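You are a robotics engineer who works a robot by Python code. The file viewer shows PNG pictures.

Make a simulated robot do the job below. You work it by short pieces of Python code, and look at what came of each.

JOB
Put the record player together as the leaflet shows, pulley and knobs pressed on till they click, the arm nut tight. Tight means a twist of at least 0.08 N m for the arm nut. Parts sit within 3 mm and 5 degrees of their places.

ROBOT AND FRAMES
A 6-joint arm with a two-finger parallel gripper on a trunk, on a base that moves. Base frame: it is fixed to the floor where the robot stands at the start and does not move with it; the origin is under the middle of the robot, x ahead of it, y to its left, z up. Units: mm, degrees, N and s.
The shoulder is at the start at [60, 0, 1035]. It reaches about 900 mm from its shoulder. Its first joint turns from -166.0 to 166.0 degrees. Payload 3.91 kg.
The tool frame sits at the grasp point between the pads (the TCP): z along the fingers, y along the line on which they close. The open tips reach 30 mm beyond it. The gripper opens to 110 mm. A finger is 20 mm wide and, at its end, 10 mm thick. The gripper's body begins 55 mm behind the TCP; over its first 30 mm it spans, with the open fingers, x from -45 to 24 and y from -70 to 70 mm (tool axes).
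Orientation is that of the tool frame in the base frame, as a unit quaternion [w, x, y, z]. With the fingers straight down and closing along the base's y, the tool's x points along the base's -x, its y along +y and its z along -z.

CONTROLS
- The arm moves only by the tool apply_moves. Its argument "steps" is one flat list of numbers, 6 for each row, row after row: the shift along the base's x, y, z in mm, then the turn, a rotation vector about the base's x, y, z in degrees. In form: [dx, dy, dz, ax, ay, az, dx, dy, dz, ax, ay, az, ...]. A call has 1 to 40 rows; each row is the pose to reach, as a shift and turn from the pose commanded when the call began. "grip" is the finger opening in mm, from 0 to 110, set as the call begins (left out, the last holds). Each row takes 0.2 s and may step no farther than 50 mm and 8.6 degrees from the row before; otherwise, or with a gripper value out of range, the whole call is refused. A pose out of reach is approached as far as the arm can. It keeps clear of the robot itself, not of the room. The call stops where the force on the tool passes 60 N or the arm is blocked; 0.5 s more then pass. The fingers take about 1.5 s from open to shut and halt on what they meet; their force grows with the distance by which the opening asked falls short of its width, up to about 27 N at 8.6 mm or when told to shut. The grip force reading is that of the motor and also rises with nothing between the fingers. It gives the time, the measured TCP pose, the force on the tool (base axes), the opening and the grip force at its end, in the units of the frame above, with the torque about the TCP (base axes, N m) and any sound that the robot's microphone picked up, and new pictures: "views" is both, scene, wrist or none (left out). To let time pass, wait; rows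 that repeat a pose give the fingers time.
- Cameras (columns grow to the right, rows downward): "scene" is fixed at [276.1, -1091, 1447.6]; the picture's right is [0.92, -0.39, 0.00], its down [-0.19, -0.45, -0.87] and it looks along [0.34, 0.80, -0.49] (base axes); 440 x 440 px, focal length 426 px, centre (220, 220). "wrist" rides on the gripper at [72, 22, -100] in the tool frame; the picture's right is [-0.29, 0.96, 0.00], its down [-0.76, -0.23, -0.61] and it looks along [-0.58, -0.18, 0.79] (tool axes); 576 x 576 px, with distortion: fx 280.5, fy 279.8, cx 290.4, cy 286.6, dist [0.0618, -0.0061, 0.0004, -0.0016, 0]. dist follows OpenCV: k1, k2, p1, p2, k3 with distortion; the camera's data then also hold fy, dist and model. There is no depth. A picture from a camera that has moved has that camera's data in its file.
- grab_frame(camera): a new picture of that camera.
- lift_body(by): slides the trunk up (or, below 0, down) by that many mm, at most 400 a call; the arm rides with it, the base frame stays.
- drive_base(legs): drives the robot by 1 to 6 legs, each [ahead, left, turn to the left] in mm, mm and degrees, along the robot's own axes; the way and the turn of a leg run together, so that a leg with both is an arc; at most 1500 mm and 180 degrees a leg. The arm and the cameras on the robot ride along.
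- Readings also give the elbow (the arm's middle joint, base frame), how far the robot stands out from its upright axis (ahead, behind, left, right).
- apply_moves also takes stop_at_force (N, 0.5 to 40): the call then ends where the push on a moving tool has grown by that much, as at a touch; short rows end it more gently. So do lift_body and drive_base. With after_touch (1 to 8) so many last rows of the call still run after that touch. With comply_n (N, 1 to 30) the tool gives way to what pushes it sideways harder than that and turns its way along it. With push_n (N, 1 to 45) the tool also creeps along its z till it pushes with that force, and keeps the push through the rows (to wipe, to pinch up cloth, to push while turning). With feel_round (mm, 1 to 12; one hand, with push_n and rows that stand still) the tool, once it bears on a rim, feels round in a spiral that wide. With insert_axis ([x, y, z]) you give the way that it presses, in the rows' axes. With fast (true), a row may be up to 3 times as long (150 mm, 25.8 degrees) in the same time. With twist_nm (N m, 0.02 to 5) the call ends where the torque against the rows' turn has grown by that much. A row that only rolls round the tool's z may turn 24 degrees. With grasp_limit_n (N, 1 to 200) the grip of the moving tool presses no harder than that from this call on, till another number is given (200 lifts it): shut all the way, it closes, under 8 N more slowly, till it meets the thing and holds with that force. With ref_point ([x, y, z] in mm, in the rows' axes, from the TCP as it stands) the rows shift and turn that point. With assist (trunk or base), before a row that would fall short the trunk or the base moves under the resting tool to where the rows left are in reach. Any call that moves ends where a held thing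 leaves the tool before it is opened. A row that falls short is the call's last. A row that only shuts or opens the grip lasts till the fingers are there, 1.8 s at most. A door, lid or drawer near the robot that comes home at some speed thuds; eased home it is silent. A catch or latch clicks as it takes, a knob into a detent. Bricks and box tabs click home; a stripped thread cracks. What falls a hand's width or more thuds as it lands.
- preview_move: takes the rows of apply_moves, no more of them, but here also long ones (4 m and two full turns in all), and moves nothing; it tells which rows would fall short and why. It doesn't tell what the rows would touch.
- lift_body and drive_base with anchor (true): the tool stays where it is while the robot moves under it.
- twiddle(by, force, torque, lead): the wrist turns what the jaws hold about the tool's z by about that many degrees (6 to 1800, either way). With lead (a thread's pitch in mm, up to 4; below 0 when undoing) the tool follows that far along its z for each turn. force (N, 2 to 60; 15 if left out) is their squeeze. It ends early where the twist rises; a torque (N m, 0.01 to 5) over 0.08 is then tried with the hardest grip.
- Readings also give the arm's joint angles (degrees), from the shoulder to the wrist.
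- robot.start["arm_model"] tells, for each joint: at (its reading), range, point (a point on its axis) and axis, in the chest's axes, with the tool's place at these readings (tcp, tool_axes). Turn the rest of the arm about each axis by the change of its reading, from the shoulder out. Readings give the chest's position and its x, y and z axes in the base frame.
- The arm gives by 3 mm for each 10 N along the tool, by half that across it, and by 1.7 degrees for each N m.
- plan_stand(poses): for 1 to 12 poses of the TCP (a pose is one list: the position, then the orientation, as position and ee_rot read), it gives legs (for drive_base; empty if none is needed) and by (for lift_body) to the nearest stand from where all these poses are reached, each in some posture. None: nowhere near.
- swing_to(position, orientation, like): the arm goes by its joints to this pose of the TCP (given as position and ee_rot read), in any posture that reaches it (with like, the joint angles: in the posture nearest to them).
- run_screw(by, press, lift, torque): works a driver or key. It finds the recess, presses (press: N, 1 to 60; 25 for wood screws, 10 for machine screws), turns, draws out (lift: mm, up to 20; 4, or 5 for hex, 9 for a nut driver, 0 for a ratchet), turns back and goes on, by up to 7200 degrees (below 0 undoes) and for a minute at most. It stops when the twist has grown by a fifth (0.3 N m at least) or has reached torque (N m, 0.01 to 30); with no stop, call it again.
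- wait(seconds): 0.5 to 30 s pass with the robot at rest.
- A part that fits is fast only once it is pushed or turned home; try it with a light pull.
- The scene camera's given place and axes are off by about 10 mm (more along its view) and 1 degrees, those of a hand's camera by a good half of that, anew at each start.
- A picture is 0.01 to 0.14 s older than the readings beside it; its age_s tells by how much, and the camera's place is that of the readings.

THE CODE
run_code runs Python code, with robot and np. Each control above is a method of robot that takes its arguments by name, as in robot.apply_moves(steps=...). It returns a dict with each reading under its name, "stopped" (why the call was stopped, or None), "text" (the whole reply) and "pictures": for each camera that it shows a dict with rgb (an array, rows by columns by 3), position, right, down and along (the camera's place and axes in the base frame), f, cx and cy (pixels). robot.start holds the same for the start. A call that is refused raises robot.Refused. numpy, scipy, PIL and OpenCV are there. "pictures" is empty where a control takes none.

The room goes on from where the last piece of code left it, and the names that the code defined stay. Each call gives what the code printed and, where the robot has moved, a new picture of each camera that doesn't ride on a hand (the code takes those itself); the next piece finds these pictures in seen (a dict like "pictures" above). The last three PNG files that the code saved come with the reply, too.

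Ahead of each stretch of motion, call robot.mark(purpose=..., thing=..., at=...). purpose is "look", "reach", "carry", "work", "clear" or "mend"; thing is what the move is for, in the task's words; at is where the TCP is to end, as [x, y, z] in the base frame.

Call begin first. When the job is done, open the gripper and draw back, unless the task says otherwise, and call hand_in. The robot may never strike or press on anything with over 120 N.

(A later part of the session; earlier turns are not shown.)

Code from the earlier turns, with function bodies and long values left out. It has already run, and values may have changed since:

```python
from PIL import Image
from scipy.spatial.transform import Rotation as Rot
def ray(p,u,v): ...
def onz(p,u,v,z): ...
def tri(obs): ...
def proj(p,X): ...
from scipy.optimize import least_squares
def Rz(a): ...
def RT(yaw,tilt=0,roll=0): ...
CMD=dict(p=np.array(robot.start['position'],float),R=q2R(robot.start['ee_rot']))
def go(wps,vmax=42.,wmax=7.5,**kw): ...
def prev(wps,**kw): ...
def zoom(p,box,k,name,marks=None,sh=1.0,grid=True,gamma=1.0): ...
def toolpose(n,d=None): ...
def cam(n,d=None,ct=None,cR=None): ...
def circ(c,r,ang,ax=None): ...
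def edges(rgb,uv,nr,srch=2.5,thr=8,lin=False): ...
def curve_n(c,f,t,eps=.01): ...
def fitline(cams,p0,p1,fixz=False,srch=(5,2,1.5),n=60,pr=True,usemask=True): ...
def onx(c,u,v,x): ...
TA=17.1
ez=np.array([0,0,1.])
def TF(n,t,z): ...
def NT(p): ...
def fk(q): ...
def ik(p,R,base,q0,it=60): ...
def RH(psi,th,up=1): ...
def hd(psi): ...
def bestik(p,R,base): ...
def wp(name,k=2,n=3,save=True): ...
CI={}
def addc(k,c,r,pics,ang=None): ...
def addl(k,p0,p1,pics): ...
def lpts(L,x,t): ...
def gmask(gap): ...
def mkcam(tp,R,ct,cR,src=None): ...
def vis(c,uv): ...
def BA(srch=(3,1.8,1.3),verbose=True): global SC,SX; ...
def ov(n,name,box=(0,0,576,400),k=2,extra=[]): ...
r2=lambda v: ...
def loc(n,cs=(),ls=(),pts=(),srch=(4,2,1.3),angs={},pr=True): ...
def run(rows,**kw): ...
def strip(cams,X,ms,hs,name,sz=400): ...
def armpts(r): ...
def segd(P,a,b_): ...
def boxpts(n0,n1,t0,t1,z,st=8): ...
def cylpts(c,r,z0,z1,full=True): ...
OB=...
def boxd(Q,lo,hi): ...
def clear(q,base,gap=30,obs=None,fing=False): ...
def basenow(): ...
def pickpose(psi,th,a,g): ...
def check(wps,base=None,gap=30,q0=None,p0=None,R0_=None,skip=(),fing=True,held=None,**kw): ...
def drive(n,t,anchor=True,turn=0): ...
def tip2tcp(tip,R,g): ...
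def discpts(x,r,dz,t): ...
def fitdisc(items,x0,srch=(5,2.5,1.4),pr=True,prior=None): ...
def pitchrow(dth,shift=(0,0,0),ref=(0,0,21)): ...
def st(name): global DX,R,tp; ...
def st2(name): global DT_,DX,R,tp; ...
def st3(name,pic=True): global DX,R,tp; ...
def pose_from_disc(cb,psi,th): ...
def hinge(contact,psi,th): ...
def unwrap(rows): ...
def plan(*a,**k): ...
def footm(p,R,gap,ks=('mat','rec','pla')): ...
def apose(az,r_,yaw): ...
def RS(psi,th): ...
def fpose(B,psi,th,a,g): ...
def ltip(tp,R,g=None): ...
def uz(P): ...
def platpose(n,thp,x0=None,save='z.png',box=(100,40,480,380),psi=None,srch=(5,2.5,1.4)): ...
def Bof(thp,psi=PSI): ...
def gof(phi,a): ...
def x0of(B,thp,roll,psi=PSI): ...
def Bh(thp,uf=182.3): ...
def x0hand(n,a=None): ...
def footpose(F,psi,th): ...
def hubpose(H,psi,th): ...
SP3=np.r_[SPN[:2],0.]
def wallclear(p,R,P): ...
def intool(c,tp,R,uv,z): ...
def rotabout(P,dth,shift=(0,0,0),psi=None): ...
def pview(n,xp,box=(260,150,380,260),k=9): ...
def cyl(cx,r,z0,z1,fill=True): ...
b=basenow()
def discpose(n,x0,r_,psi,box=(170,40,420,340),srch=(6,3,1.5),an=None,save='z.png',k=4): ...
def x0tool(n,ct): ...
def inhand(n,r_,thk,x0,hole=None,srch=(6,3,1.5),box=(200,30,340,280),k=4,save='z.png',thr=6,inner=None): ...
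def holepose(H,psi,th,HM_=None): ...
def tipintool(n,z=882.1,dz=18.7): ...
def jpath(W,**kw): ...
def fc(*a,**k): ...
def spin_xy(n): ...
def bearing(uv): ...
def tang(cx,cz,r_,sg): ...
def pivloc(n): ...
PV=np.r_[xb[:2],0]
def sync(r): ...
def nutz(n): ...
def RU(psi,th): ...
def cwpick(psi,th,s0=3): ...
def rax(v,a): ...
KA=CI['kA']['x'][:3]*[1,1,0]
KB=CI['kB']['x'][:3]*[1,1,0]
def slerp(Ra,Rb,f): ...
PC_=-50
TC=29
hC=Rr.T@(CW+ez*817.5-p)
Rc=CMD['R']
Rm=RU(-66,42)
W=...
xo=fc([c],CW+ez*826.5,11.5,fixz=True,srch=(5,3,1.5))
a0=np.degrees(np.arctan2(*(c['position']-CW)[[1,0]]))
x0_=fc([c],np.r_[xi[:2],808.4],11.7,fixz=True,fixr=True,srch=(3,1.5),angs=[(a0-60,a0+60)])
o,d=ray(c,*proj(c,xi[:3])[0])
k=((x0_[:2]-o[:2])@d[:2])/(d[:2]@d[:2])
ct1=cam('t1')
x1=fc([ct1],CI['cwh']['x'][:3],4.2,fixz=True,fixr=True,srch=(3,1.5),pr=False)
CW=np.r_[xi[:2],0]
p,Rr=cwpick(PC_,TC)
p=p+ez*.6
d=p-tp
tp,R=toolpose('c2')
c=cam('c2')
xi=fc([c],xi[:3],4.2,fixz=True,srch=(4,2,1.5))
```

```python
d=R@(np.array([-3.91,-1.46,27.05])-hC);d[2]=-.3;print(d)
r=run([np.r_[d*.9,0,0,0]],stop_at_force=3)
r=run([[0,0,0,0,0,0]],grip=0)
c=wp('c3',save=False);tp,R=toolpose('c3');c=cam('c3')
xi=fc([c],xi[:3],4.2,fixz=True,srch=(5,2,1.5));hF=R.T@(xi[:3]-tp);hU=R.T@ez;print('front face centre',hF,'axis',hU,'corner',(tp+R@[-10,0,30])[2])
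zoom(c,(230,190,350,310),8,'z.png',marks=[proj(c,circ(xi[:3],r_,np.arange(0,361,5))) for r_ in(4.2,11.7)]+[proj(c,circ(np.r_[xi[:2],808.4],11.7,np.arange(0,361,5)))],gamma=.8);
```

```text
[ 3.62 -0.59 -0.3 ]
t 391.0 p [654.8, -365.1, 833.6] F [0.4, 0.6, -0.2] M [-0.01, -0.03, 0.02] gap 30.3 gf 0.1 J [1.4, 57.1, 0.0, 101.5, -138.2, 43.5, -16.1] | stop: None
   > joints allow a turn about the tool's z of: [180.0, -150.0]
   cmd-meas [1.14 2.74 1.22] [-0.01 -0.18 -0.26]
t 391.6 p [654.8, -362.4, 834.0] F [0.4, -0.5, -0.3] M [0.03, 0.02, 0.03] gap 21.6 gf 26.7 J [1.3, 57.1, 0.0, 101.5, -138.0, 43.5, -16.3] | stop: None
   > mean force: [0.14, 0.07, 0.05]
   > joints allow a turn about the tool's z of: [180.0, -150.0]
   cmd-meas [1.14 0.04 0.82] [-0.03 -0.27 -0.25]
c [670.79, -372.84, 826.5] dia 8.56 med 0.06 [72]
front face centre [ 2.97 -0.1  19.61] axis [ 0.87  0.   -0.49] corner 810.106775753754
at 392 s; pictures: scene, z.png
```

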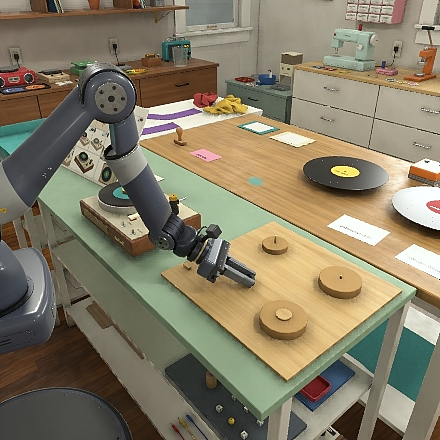

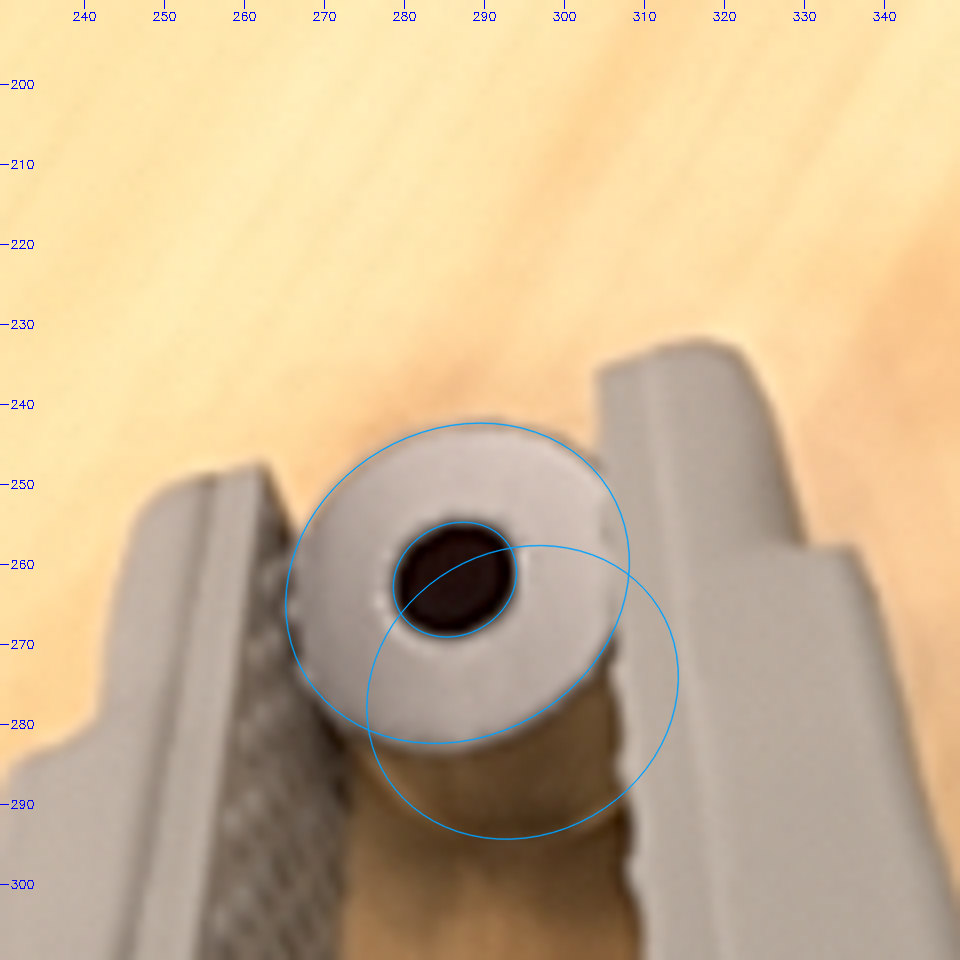

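```python
def pivloc2(n):
    c=cam(n,np.zeros(6));a0=np.degrees(np.arctan2(*(c['position']-PV)[[1,0]]));a1=np.degrees(np.arctan2(*(PV-SP3)[[1,0]]))
    return loc(n,cs=('pl2','pvb0','lab2'),ls=('pr','pb'),angs={'pvb0':(a0-60,a0+60),'pl2':(a1-80,a1+80)},pr=True)
CI['pvb0']['x'][3]=13.6
def rodfit(items,x0,srch=(3,1.8),pr=True):
    """x=[z at pivot, yaw, pitch, r_stub, r_tube, lateral]; items (name,s0,s1,sides)"""
    x=np.array(x0,float)
    def P(x,c,ss,sg):
        a=hd(x[1])+ez*np.radians(x[2]);Q=PV+ez*x[0]+hd(90)*x[5]+ss[:,None]*a;nr=np.cross(a,Q-c['position']);nr/=np.linalg.norm(nr,axis=1)[:,None]
        return Q+sg*nr*np.where(ss>0,x[3],x[4])[:,None]
    for sr in srch:
        E=[]
        for n,s0,s1,sides in items:
            c=cam(n)
            for sg in sides:
                ss=np.linspace(s0,s1,25);uv,nr=curve_n(c,lambda u:P(x,c,u,sg),ss,1e-2);e,ok=edges(c['rgb'],uv,nr,sr,4);ok&=vis(c,uv);E.append((c,ss[ok],sg,e[ok],nr[ok]))
        s_=least_squares(lambda y:np.concatenate([((proj(c,P(y,c,ss,sg))-e)*nr).sum(1) for c,ss,sg,e,nr in E if len(ss)]+[(y-x0)*[.05,.2,.5,.3,.3,1]]),x,loss='cauchy',f_scale=.4);x=s_.x
    if pr: print('rod',r2(x),'med %.2f'%np.median(abs(s_.fun)),[len(e[1]) for e in E])
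    return x,P
for n in('t8','n9','n8','n10','n11'): pivloc2(n)
x0=[893.5,0,0,3.6,3.6,0]
xr1,Pf=rodfit([('t8',22,39,(-1,1)),('t8',-75,-20,(-1,1)),('n9',18,38,(-1,1)),('n8',18,38,(-1,1))],x0)
xr2,Pf=rodfit([('n10',-75,-20,(-1,1)),('n11',-75,-20,(-1,1)),('t8',22,39,(-1,1)),('t8',-75,-20,(-1,1))],x0)
ims=[]
for n,box,ss in(('t8',(270,230,330,300),(15,41)),('n9',(280,165,340,235),(13,41)),('n11',(290,160,350,230),(-45,-15))):
    c=cam(n);ims.append(zoom(c,box,7,None,marks=[proj(c,Pf(xr1,c,np.linspace(*ss,5),sg)) for sg in(-1,1)],gamma=.9))
Image.fromarray(np.hstack(ims)).save('z.png')
```

```text
loc t8 [0.99, -0.66, -0.04, -0.04, -0.03, 0.03] tcp [584.05, -59.69, 950.78] n [42, 45, 8, 27, 26] med 0.14 true-cmd [0.15, -0.49, 1.08]
loc n9 [0.01, -0.05, 0.33, 0.02, -0.02, 0.05] tcp [583.63, -59.85, 937.98] n [58, 51, 11, 30, 0] med 0.13 true-cmd [1.73, -0.15, 0.68]
loc n8 [-0.88, -0.54, 0.43, 0.02, -0.01, 0.08] tcp [583.33, -59.5, 939.64] n [60, 51, 12, 20, 0] med 0.13 true-cmd [-0.37, -0.8, 0.44]
loc n10 [-0.16, -0.79, -0.25, 0.01, -0.01, 0.05] tcp [583.78, -59.85, 937.23] n [37, 48, 22, 28, 10] med 0.15 true-cmd [0.28, -0.55, -0.47]
loc n11 [-0.51, -0.09, 0.5, 0.02, -0.0, 0.07] tcp [583.99, -59.99, 936.39] n [38, 49, 24, 28, 9] med 0.19 true-cmd [0.79, -0.79, -1.71]
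rod [905.77, 0.64, -0.17, 2.7, 3.09, 2.22] med 0.12 [18, 16, 25, 21, 22, 24, 24, 24]
rod [894.46, 0.59, 0.22, 2.35, 2.98, 0.1] med 0.10 [23, 2, 24, 2, 25, 25, 25, 6]
at 392 s; pictures: z.png
```

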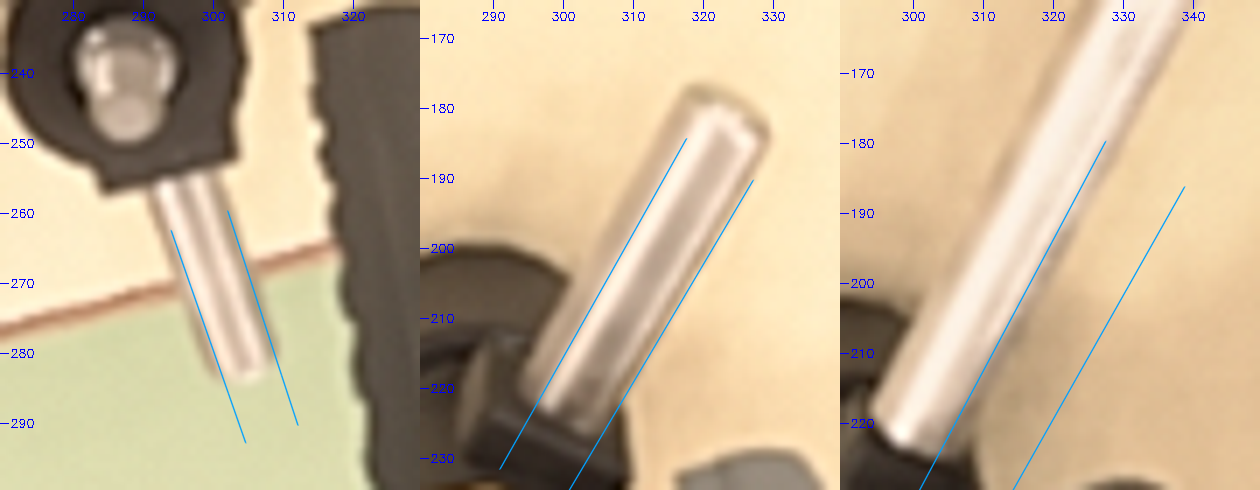

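```python
def chroma(rgb):
    f=rgb.astype(float)+1;g=(f[...,1]-f[...,2])/(f[...,1]+f[...,2]);g=np.clip(g*1500,0,255)
    return np.repeat(g[...,None],3,2).astype(np.uint8)
_edges=edges
def cedges(rgb,*a): return _edges(chroma(rgb),*a)
edges=cedges
x0=[893.5,0,0,3.7,3.7,0]
xr1,Pf=rodfit([('t8',18,26,(-1,1)),('t8',33,39,(-1,1)),('t8',-75,-20,(-1,1)),('n9',22,38,(-1,1)),('n8',22,38,(-1,1))],x0,srch=(2.5,1.8))
xr2,Pf=rodfit([('n10',-75,-22,(-1,1)),('n11',-75,-22,(-1,1)),('t8',18,26,(-1,1)),('t8',-75,-20,(-1,1))],x0,srch=(2.5,1.8))
xr3,Pf=rodfit([('n10',-75,-22,(-1,1)),('n11',-75,-22,(-1,1)),('t8',18,26,(-1,1)),('t8',-75,-20,(-1,1)),('n9',22,38,(-1,1)),('n8',22,38,(-1,1))],x0,srch=(2.5,1.8))
edges=_edges
ims=[];im2=[]
for n,box,ss in(('t8',(270,230,330,300),(15,41)),('n9',(280,165,340,235),(13,41)),('n11',(290,160,350,230),(-45,-15))):
    c=cam(n);ims.append(zoom(c,box,7,None,marks=[proj(c,Pf(xr3,c,np.linspace(*ss,5),sg)) for sg in(-1,1)],gamma=.9));im2.append(zoom({'rgb':chroma(c['rgb'])},box,7,None,sh=0))
Image.fromarray(np.vstack([np.hstack(ims),np.hstack(im2)])).save('z.png')
```

```text
rod [896.47, 0.85, 0.01, 2.6, 2.86, 0.29] med 0.10 [25, 25, 25, 25, 25, 13, 25, 25, 25, 25]
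rod [893.81, 0.8, -0.63, 2.58, 2.78, -0.13] med 0.10 [25, 25, 25, 25, 25, 25, 25, 24]
rod [894.49, 0.8, 0.08, 2.63, 2.78, -0.13] med 0.14 [25, 25, 25, 25, 25, 25, 25, 24, 25, 25, 25, 25]
at 392 s; pictures: z.png
```

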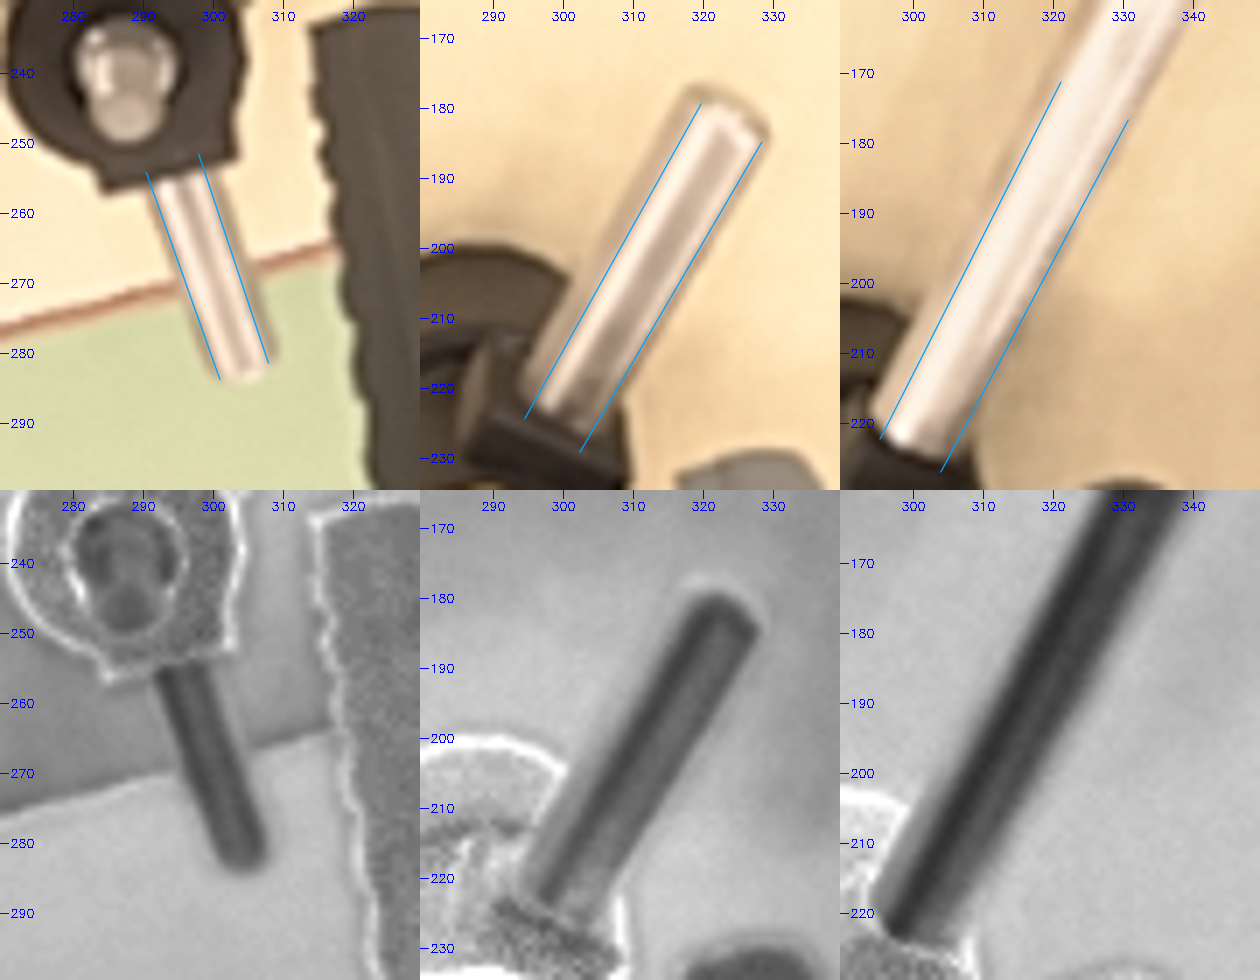

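```python
def lum_edge(n,p0,p1,side):
    """outer luminance edge near the segment, by averaging profiles along it"""
    im=cam(n)['rgb'].astype(float).mean(2);p0=np.array(p0,float);p1=np.array(p1,float);d=(p1-p0)/np.linalg.norm(p1-p0);nr=np.array([d[1],-d[0]])*side
    from scipy.ndimage import map_coordinates
    o=np.arange(-3,3.01,.1);P=p0+np.linspace(0,1,30)[:,None]*(p1-p0);Q=P[:,None]+o[None,:,None]*nr
    pr=map_coordinates(im,[Q[...,1],Q[...,0]],order=3).mean(0);g=np.gradient(pr);k=g.argmax();return (p0+p1)/2+o[k]*nr,o[k],g[k]*10
obs=[]
for n,p0,p1,side in(('n9',(315.5,180.3),(308,193.8),1),('n9',(308,193.8),(303,202.8),1),('n9',(328.5,186.2),(320,200.8),-1),('n9',(320,200.8),(311,216.2),-1),
                    ('t8',(291,257.5),(294.5,267.3),-1),('t8',(296.8,274),(299.3,281),-1),('t8',(301.6,256.3),(304.2,264.6),1),('t8',(306.5,271.8),(309,279.6),1)):
    e,o,g=lum_edge(n,p0,p1,-side);print(n,r2(e),r2(o),r2(g));obs.append((n,e))
def res(x):
    a=hd(x[1]);Q=PV+ez*x[0];out=[]
    for n,e in obs:
        o,d=ray(cam(n),*e);nr=np.cross(a,d);nr/=np.linalg.norm(nr);out.append(abs((Q-o)@nr)-x[2])
    return np.array(out)
s_=least_squares(res,[894,.8,3.7]);print(s_.x,s_.fun)
for n,uv in(('t8',(304.6,282.3)),('n9',(323,180.8))):
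    print(n,NT(np.array(onz(cam(n),*uv,s_.x[0]))))
```

```text
n9 [311.58, 186.95] 0.2 18.13
n9 [305.41, 198.25] 0.1 11.36
n9 [324.77, 193.8] 0.6 29.81
n9 [315.93, 208.75] 0.5 31.12
t8 [293.88, 262.0] 1.2 41.62
t8 [299.18, 277.1] 1.2 38.33
t8 [300.71, 261.14] 2.3 33.7
t8 [305.85, 276.31] 2.0 36.57
[892.66   0.42   3.13] [ 0.94  0.87  0.67  0.72 -0.65 -0.71 -0.98 -0.85]
t8 [ 582.05 -228.42  892.66]
n9 [ 580.72 -228.03  892.66]
at 392 s; pictures: none, as the robot has not moved
```

```python
obs=obs[:4]
for n,p0,p1,side in(('t8',(291,257.5),(294.5,267.3),-1),('t8',(296.8,274),(299.3,281),-1),('t8',(301.6,256.3),(304.2,264.6),1),('t8',(306.5,271.8),(309,279.6),1)):
    e,o,g=lum_edge(n,p0,p1,side);print(n,r2(e),r2(o),r2(g));obs.append((n,e))
s_=least_squares(res,[894,.8,3.7]);print(s_.x,s_.fun)
for n,uv in(('t8',(304.6,282.3)),('n9',(323,180.8))):
    print(n,NT(np.array(onz(cam(n),*uv,s_.x[0]))))
ZS,YS,RSB=s_.x
Rb_=RT(TA+.7,np.degrees(np.arcsin(-hU[2])));print(NT(Rb_@hU))
sd=hd(.7)
def cwpose(s): return PV+ez*ZS+sd*s-Rb_@hF,Rb_
OB.pop('cw',None)
W=[(CMD['p']+ez*35-Rr[:,2]*5,None),(TF(530,-470,925),slerp(CMD['R'],Rb_,.3)),(TF(570,-330,965),slerp(CMD['R'],Rb_,.8)),(cwpose(60)[0]+ez*35+TF(0,-10,0),Rb_),(cwpose(54)[0]+ez*8,Rb_),cwpose(48)]
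print(jpath(W,vmax=36).round()[::2]);q=check(W,gap=22,vmax=36,held=(hF-hU*9,hU,11.7,9));prev(W,vmax=36)
for s in(40,30,27,25):
    p,_=cwpose(s);q,e=ik(p,Rb_,b,q);P=(cyl(PV,11.7,902,914.5)-p)@Rb_;dd=np.min([boxd(P,(-10,sg*10.8-(10 if sg<0 else 0),-55),(10,sg*10.8+(10 if sg>0 else 0),30)).min() for sg in(-1,1)])
    print(s,q.round(),r2(dd),{k:v for k,v in clear(q,b,22).items() if v[0]<30})
```

```text
t8 [292.0, 262.67] 0.8 39.47
t8 [297.3, 277.77] 0.8 22.83
t8 [303.09, 260.39] 0.2 36.18
t8 [308.23, 275.55] 0.5 22.4
[892.61   0.57   3.92] [ 0.05 -0.   -0.02  0.01 -0.    0.03 -0.12  0.04]
t8 [ 582.08 -228.43  892.61]
n9 [ 580.71 -228.04  892.61]
[-1.   -0.01  0.  ]
[[   1.   54.  103. -136.   43.  -18.]
 [  -2.   48.  103. -120.   37.  -22.]
 [  -5.   44.  100.  -99.   34.  -28.]
 [  -8.   40.   97.  -78.   34.  -34.]
 [ -10.   39.   94.  -60.   35.  -36.]
 [ -12.   38.   91.  -46.   37.  -35.]
 [ -13.   37.   89.  -34.   39.  -31.]
 [ -14.   36.   87.  -24.   39.  -26.]
 [ -15.   35.   86.  -16.   38.  -19.]
 [ -18.   36.   87.  -10.   34.   -7.]
 [ -22.   37.   87.   -6.   27.    7.]
 [ -24.   40.   91.   -9.   20.   14.]]
23 rows, ik err 0.0, max dq 11 end q [-24.  40.  91.  -9.  20.  14.] {'plinth': (22.7, 'fing', 22), 'pivot': (21.9, 'fing', 22), 'table': (27.0, 'held', 0), 'board': (18.9, 'held', 0), 'knobs': (18.1, 'fing', 0), 'tonearm': (1.0, 'fing', 22)}
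every row is in reach
40 [-24.  39.  93.  -9.  19.  14.] 9.71 {}
30 [-24.  38.  95. -10.  18.  15.] 2.75 {}
27 [-24.  38.  95. -10.  18.  15.] 1.03 {}
25 [-24.  38.  96. -10.  18.  15.] 0.59 {}
at 392 s; pictures: scene
```

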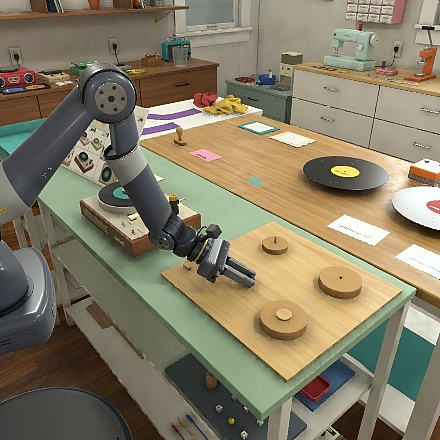

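```python
robot.mark(purpose='carry',thing='counterweight',at=[float(x) for x in cwpose(27)[0]])
r=go(W,vmax=36)
c=wp('c4');print(toolpose('c4')[0]-CMD['p'])
tp,R=pivloc2('c4');c=cam('c4')
def ring(C,ax,r_,n=37):
    u=np.cross(ax,ez);u/=np.linalg.norm(u);v=np.cross(u,ax);a=np.linspace(0,2*np.pi,n);return C+r_*(np.cos(a)[:,None]*u+np.sin(a)[:,None]*v)
def cwrep(n):
    tp,R=toolpose(n);c=cam(n);F=tp+R@hF;e=F-PV-ez*ZS;a=R@hU
    print('front s,lat,z',r2([e@sd,e@np.cross(ez,sd),e[2]]),'axis yaw,pitch',r2(np.degrees([-a@np.cross(ez,sd),-a[2]])))
    zoom(c,(240,190,340,300),9,'z.png',marks=[proj(c,ring(F,a,r_)) for r_ in(4.25,11.7)]+[proj(c,ring(PV+ez*ZS+sd*41.5,sd,3.9)),proj(c,circ(PV+ez*914.4,11.5,np.arange(0,361,10)))],gamma=.8)
    return np.array([e@sd,e@np.cross(ez,sd),e[2]])
e=cwrep('c4')
```

```text
t 396.5 p [623.1, -45.3, 907.5] F [0.2, 0.0, -1.1] M [0.01, -0.01, 0.0] gap 21.6 gf 27.1 J [-23.9, 40.3, 0.0, 91.0, -10.3, 19.5, 15.3] | stop: None
   > joints allow a turn about the tool's z of: [160.0, -190.0]
   cmd-meas [-0.82 -2.01  3.67] [0.2  0.29 0.02]
[ 0.72  0.93 -4.07]
loc c4 [-0.48, -0.51, 1.12, -0.0, -0.04, 0.06] tcp [622.52, -46.89, 908.21] n [23, 48, 0, 20, 19] med 0.17 true-cmd [0.24, 0.42, -2.96]
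front s,lat,z [48.44, 0.25, -2.93] axis yaw,pitch [-0.04, 0.26]
at 397 s; pictures: scene, c4.png, z.png
```

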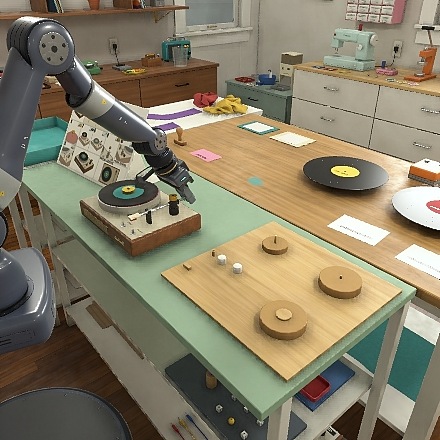

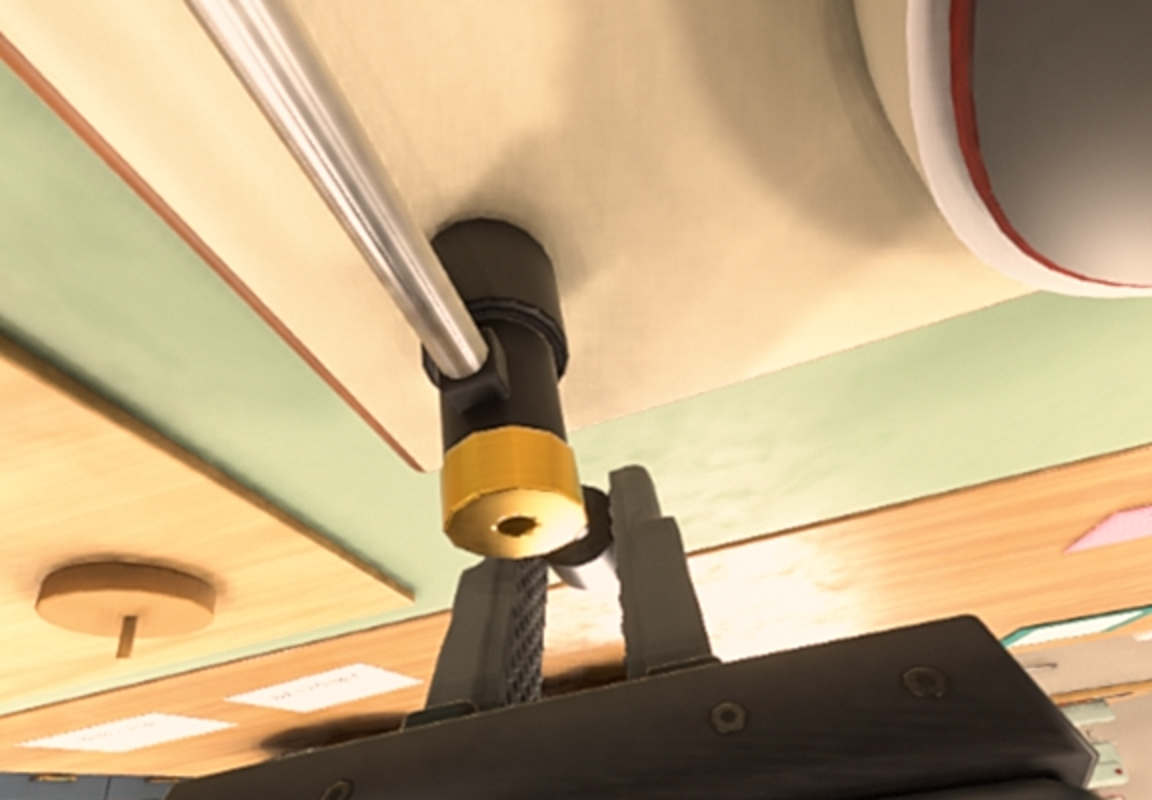

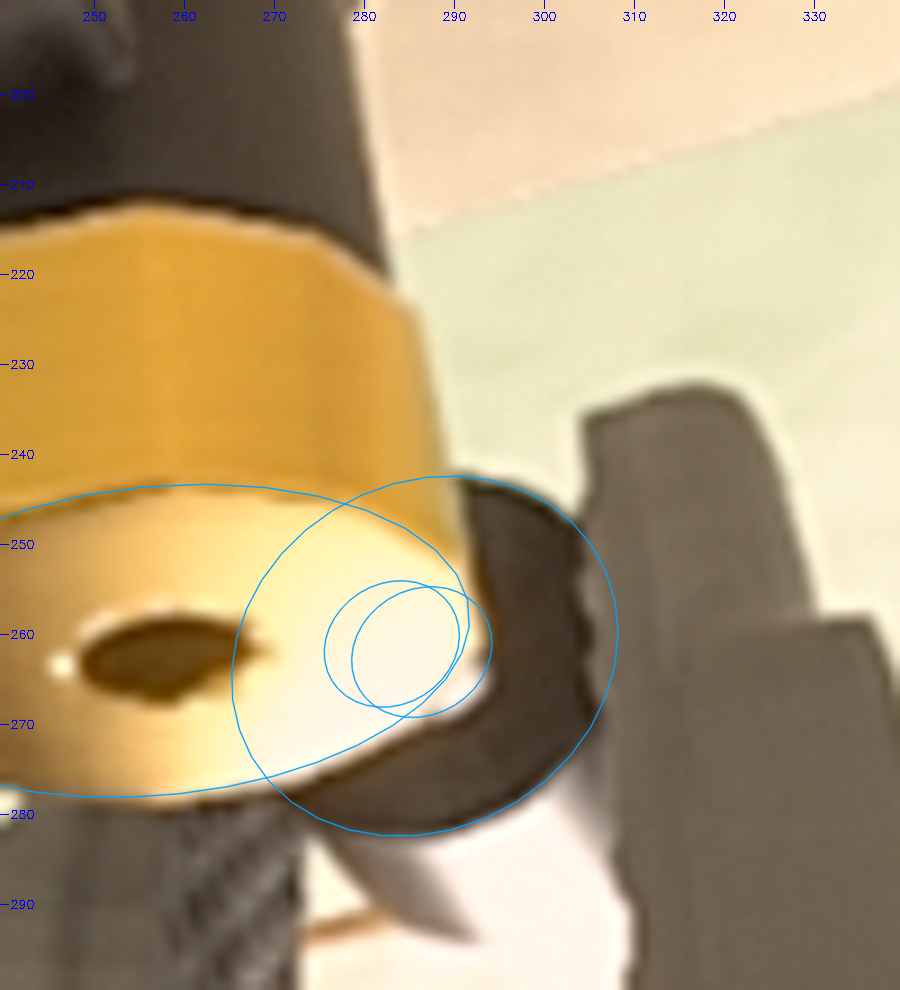

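```python
c=cam('c4')
M=[proj(c,circ(PV+ez*z_,r_,np.arange(0,361,10))) for z_,r_ in((857.5,13.6),(877.2,13.6),(902.4,11.7),(914.4,11.7))]+[proj(c,ring(PV+ez*ZS+sd*s,sd,3.9)) for s in(-15,)]+[proj(c,Pf([ZS,.7,0,3.9,3.9,0],c,np.linspace(-60,-15,5),sg)) for sg in(-1,1)]
zoom(c,(170,95,310,290),6,'z.png',marks=M,gamma=.6)
ims=[]
for n,box in(('t8',(265,195,295,225)),('n11',(285,205,315,235)),('n9',(287,208,317,238)),('c4',(215,163,245,193))):
    cc=cam(n);s=13 if n=='n9' else -15
    ims.append(zoom(cc,box,10,None,marks=[proj(cc,ring(PV+ez*ZS+sd*s,sd,3.9))],gamma=.7))
Image.fromarray(np.hstack(ims)).save('z2.png')
```

```text
at 397 s; pictures: z.png, z2.png
```

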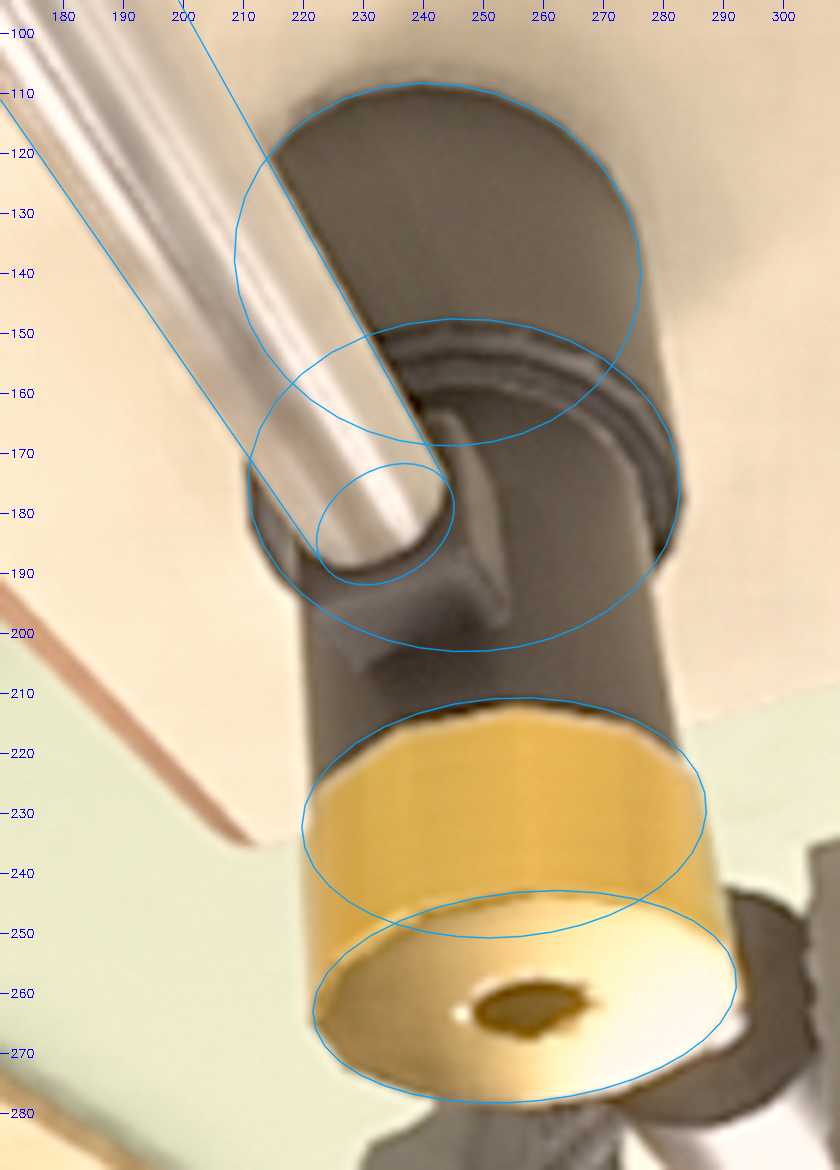

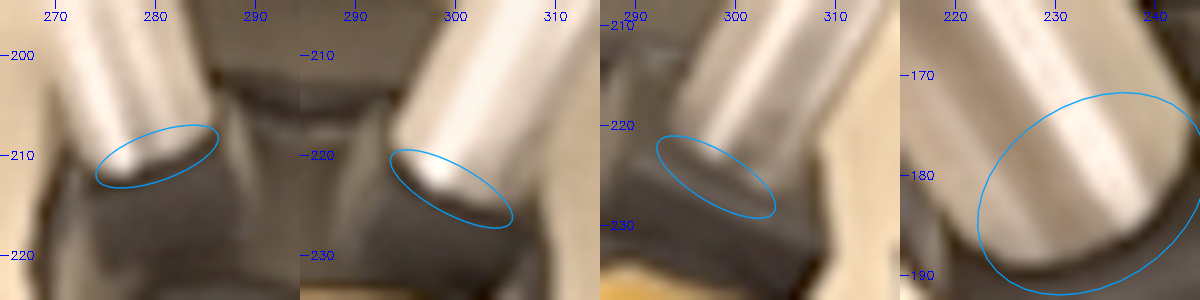

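```python
ZS=892.4;lt3=np.cross(ez,sd)
r=run([np.r_[-sd*2+ez*1.8-lt3*.1,0,0,0],np.r_[-sd*4.3+ez*2.6-lt3*.2,0,0,0]],stop_at_force=3)
CI['nutt']={'x':np.r_[PV[:2],914.6,11.65]}
def pivloc3(n):
    return loc(n,cs=('pl2','pvb0','pvb'),ls=('pr','pb'),angs={'pvb0':(130,230),'pvb':(120,200),'pl2':(-130,30)})
pivloc3('c4');cwrep('c4')
c=wp('c5',save=False);tp,R=pivloc3('c5');e=cwrep('c5')
```

```text
t 397.3 p [619.5, -47.9, 912.0] F [0.0, -0.3, -1.6] M [0.02, -0.05, 0.0] gap 21.6 gf 27.1 J [-24.0, 39.5, 0.0, 91.7, -10.3, 19.8, 15.3] | stop: None
   > joints allow a turn about the tool's z of: [160.0, -190.0]
   cmd-meas [-1.26 -0.92  1.77] [ 0.32  0.42 -0.06]
loc c4 [-0.52, -0.52, 1.08, -0.01, -0.07, 0.05] tcp [622.48, -46.91, 908.17] n [24, 52, 51, 20, 19] med 0.22 true-cmd [0.21, 0.41, -3.0]
front s,lat,z [48.41, 0.24, -2.74] axis yaw,pitch [-0.05, 0.29]
loc c5 [-0.43, -0.22, -0.46, 0.02, -0.07, 0.04] tcp [618.94, -48.44, 911.77] n [21, 51, 43, 20, 20] med 0.23 true-cmd [0.7, 0.38, -2.0]
front s,lat,z [44.58, -0.16, 0.86] axis yaw,pitch [-0.07, 0.31]
at 397 s; pictures: scene, z.png
```

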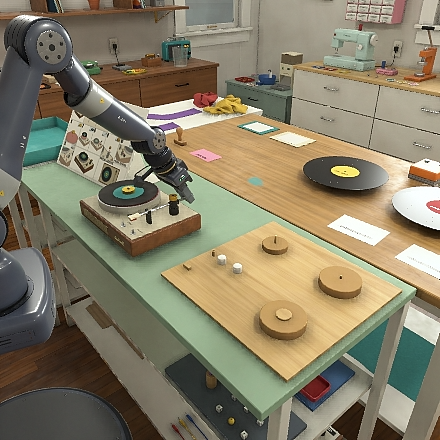

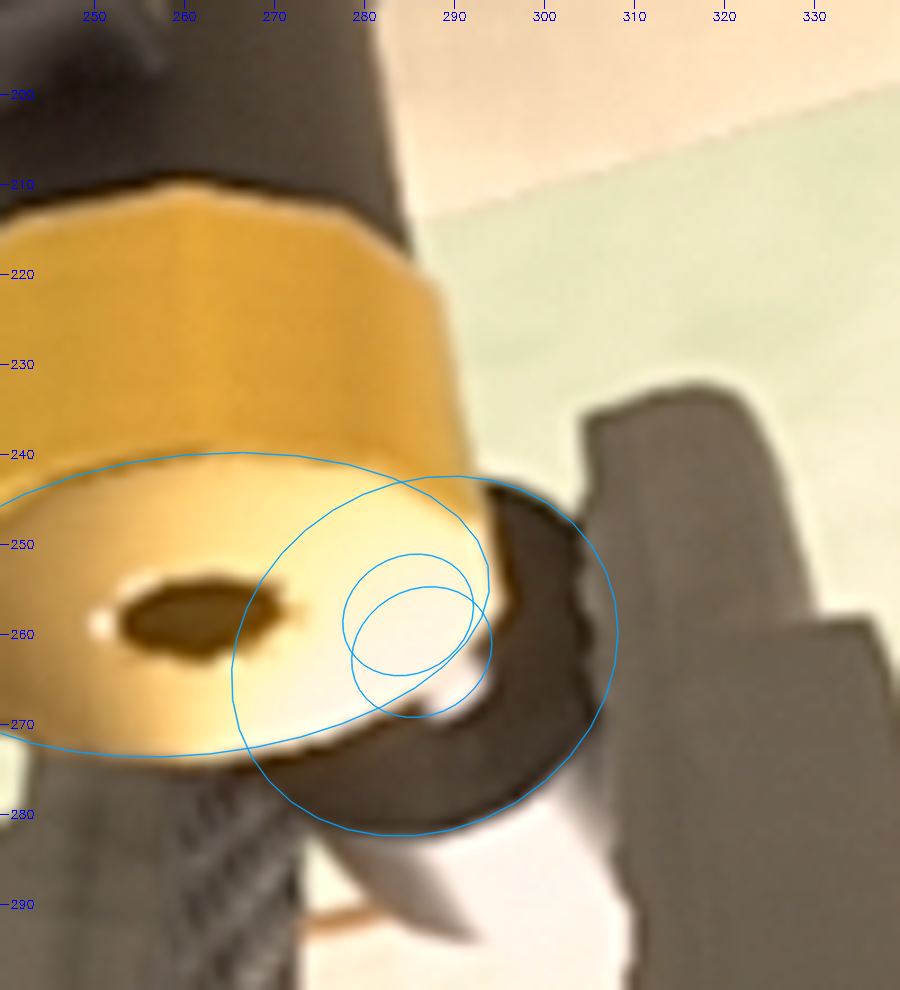

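```python
r=run([np.r_[-sd*s-ez*.75+lt3*.1,0,0,0] for s in(1,2.5,4.5,7,10,13.5,17)],stop_at_force=3)
c=wp('c6',save=False);tp,R=pivloc3('c6');e=cwrep('c6')
```

```text
t 399.2 p [601.5, -54.8, 911.6] F [0.5, 0.4, 0.0] M [0.04, 0.01, 0.02] gap 21.6 gf 26.8 J [-24.1, 37.6, 0.0, 95.5, -11.6, 17.9, 16.8] | stop: None
   > joints allow a turn about the tool's z of: [150.0, -190.0]
   cmd-meas [0.53 0.88 1.42] [ 0.09  0.27 -0.01]
loc c6 [-0.36, -0.24, -0.42, 0.02, -0.03, 0.03] tcp [601.56, -55.11, 910.91] n [28, 51, 45, 24, 18] med 0.2 true-cmd [-0.47, -1.19, -2.1]
front s,lat,z [25.99, -1.16, -0.0] axis yaw,pitch [-0.13, 0.31]
at 399 s; pictures: scene, z.png
```

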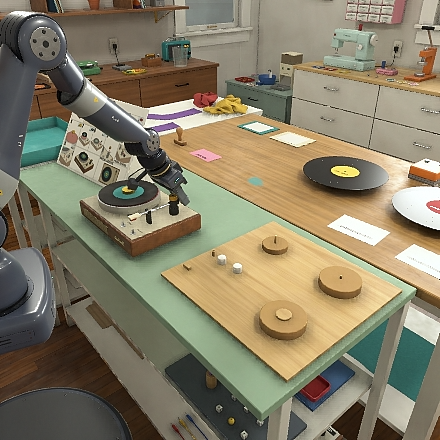

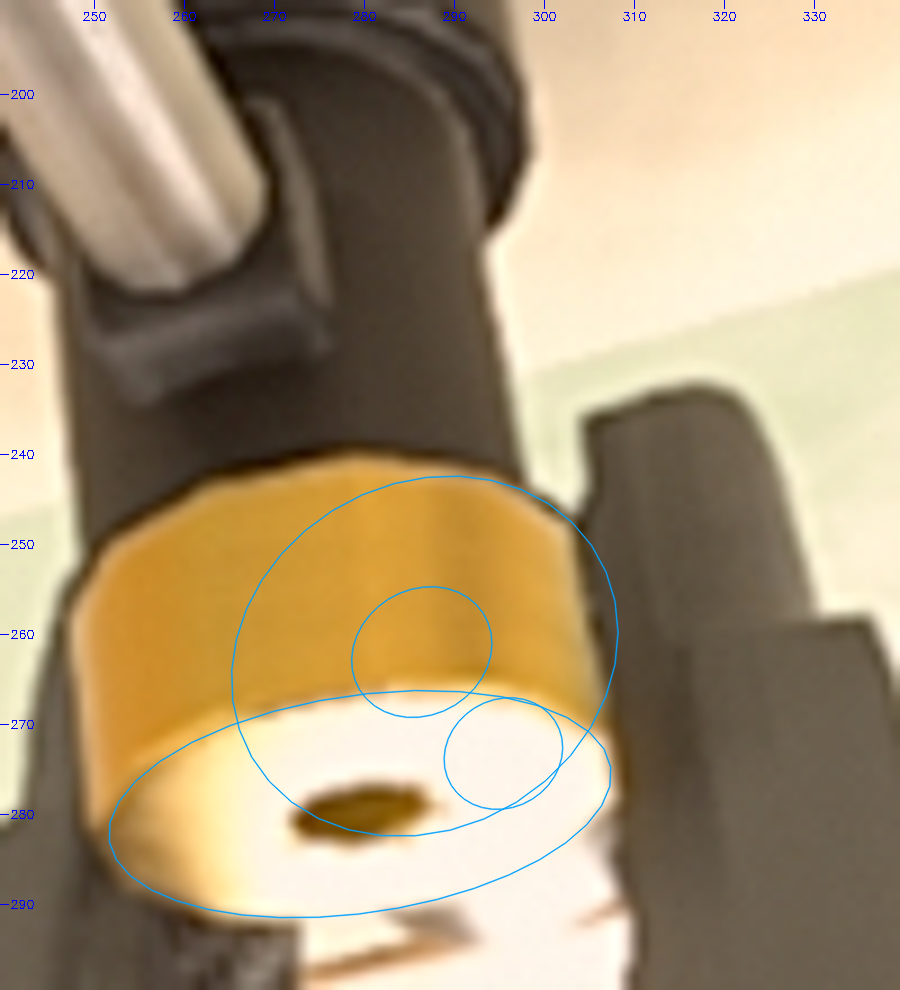

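```python
robot.mark(purpose='work',thing='counterweight (slide it home)',at=[float(x) for x in PV+sd*25.5+ez*914.5])
off=CMD['p']-tp;off[:2]*=.5
Rv=RT(TA+.3)
Cc=tp+R@(hF-hU*9)
tgt=PV+sd*38.5-lt3*.5+ez*914.6
W=[(CMD['p']+sd*.5,None),((tp+tgt)/2+off+ez*.5+sd*1,slerp(CMD['R'],Rv,.5)),(tgt+off,Rv)]
rows=np.vstack([np.zeros((1,6)),plan(W,vmax=10,wmax=6)]);print(rows)
r=run(rows,grip=30.5)
c=wp('c7');tp,R=pivloc('c7');c=cam('c7')
def rect(s0,s1,lat=0): return [proj(c,ring(PV+ez*ZS+sd*s+lt3*lat,sd,11.7)) for s in(s0,s1)]
print((tp-PV)@sd,(tp-PV)@lt3,tp[2])
zoom(c,(230,170,350,310),7,'z.png',marks=rect(26,44),gamma=.7);
```

```text
[[ 0.    0.    0.    0.    0.    0.  ]
 [ 2.2   0.66  0.43 -0.81  2.57 -0.04]
 [ 6.04  1.79  1.37 -2.62  8.27 -0.12]
 [ 9.89  2.91  2.32 -4.43 13.97 -0.2 ]
 [13.26  4.09  2.87 -6.24 19.67 -0.28]
 [16.62  5.28  3.41 -8.05 25.37 -0.36]
 [18.3   5.87  3.69 -8.86 27.93 -0.39]]
t 401.2 p [620.5, -48.5, 916.1] F [-0.1, 0.4, -0.7] M [-0.01, 0.0, 0.01] gap 30.6 gf 0.0 J [-22.6, 48.9, 0.0, 67.4, -0.1, 63.5, 5.6] | stop: None
   > joints allow a turn about the tool's z of: [160.0, -170.0]
   cmd-meas [-0.18  0.45  0.6 ] [ 0.08  0.24 -0.09]
39.26800489187936 -0.7265928059278464 915.2131858181107
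at 403 s; pictures: scene, c7.png, z.png
```

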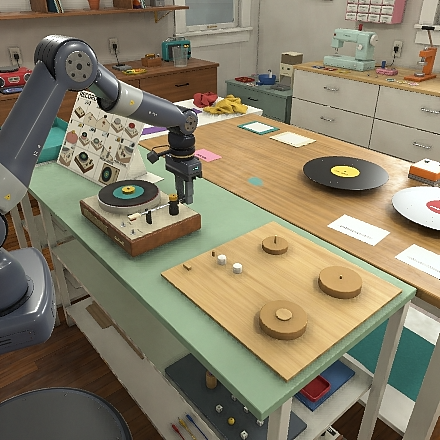

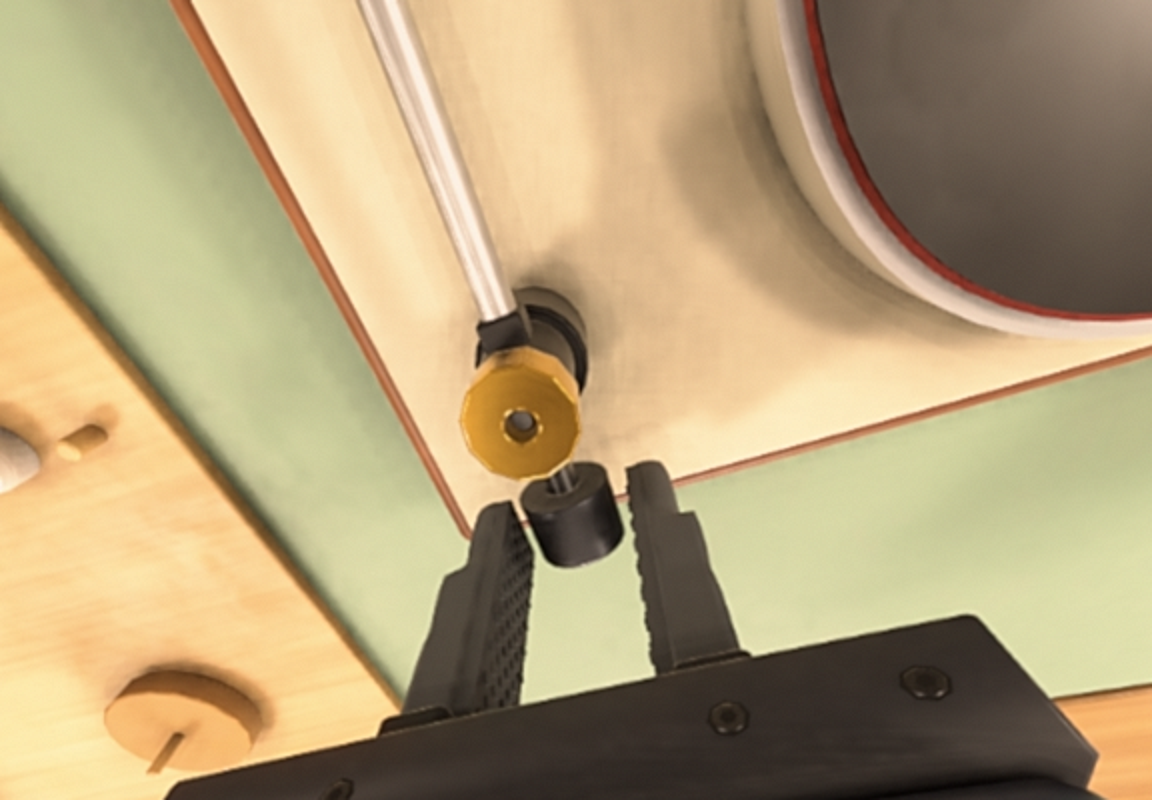

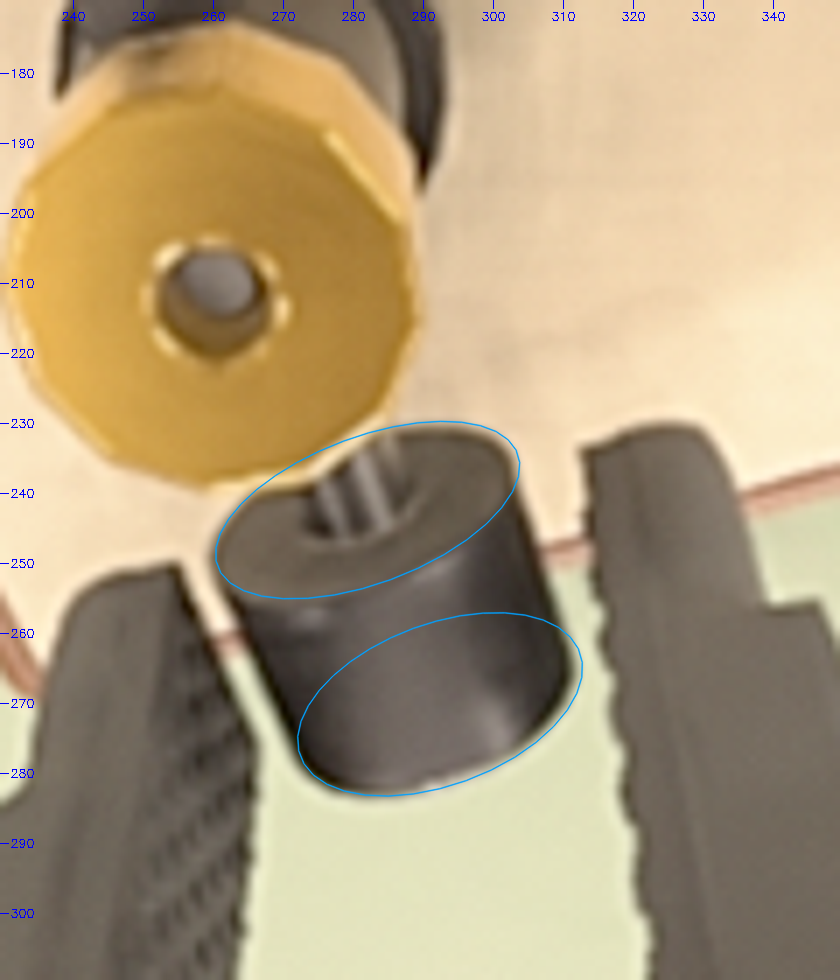

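```python
r=run([[0,0,0,0,0,0]],grip=0,grasp_limit_n=10)
r=run([np.r_[-sd*s+lt3*.3*min(1,s/5),0,0,0] for s in(2,5,8,10.5,12.5,14,15.5,17)],stop_at_force=4)
c=wp('c8',save=False);tp,R=pivloc('c8');c=cam('c8')
print((tp-PV)@sd,(tp-PV)@lt3,tp[2])
zoom(c,(230,170,350,310),7,'z.png',marks=rect(13,31),gamma=.7);
```

```text
t 404.3 p [619.9, -47.6, 914.3] F [0.8, -0.7, 0.5] M [0.01, -0.02, -0.03] gap 22.7 gf 8.0 J [-22.6, 48.9, 0.0, 67.4, -0.1, 63.6, 5.7] | stop: None
   > mean force: [0.24, -0.1, 0.18]
   > joints allow a turn about the tool's z of: [160.0, -170.0]
   cmd-meas [ 0.42 -0.45  2.4 ] [ 0.1   0.13 -0.09]
t 406.4 p [609.8, -51.6, 916.5] F [-0.5, 1.0, -0.2] M [0.07, -0.02, -0.04] gap 22.7 gf 8.1 J [-22.8, 47.3, 0.0, 70.4, -0.4, 62.1, 6.0] | stop: stopped in row 8: the force on the tool changed by as much as was asked; the commanded pose now lies on the row's line, as far along as the tool got
   > joints allow a turn about the tool's z of: [160.0, -170.0]
   > stopped in row 8: the force on the tool changed by as much as was asked; the commanded pose now lies on the row's line, as far along as the tool got
   cmd-meas [-0.16  0.43  0.2 ] [ 0.31  0.28 -0.09]
27.529386985112094 0.12827279472179562 915.6518334158691
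at 406 s; pictures: scene, z.png
```

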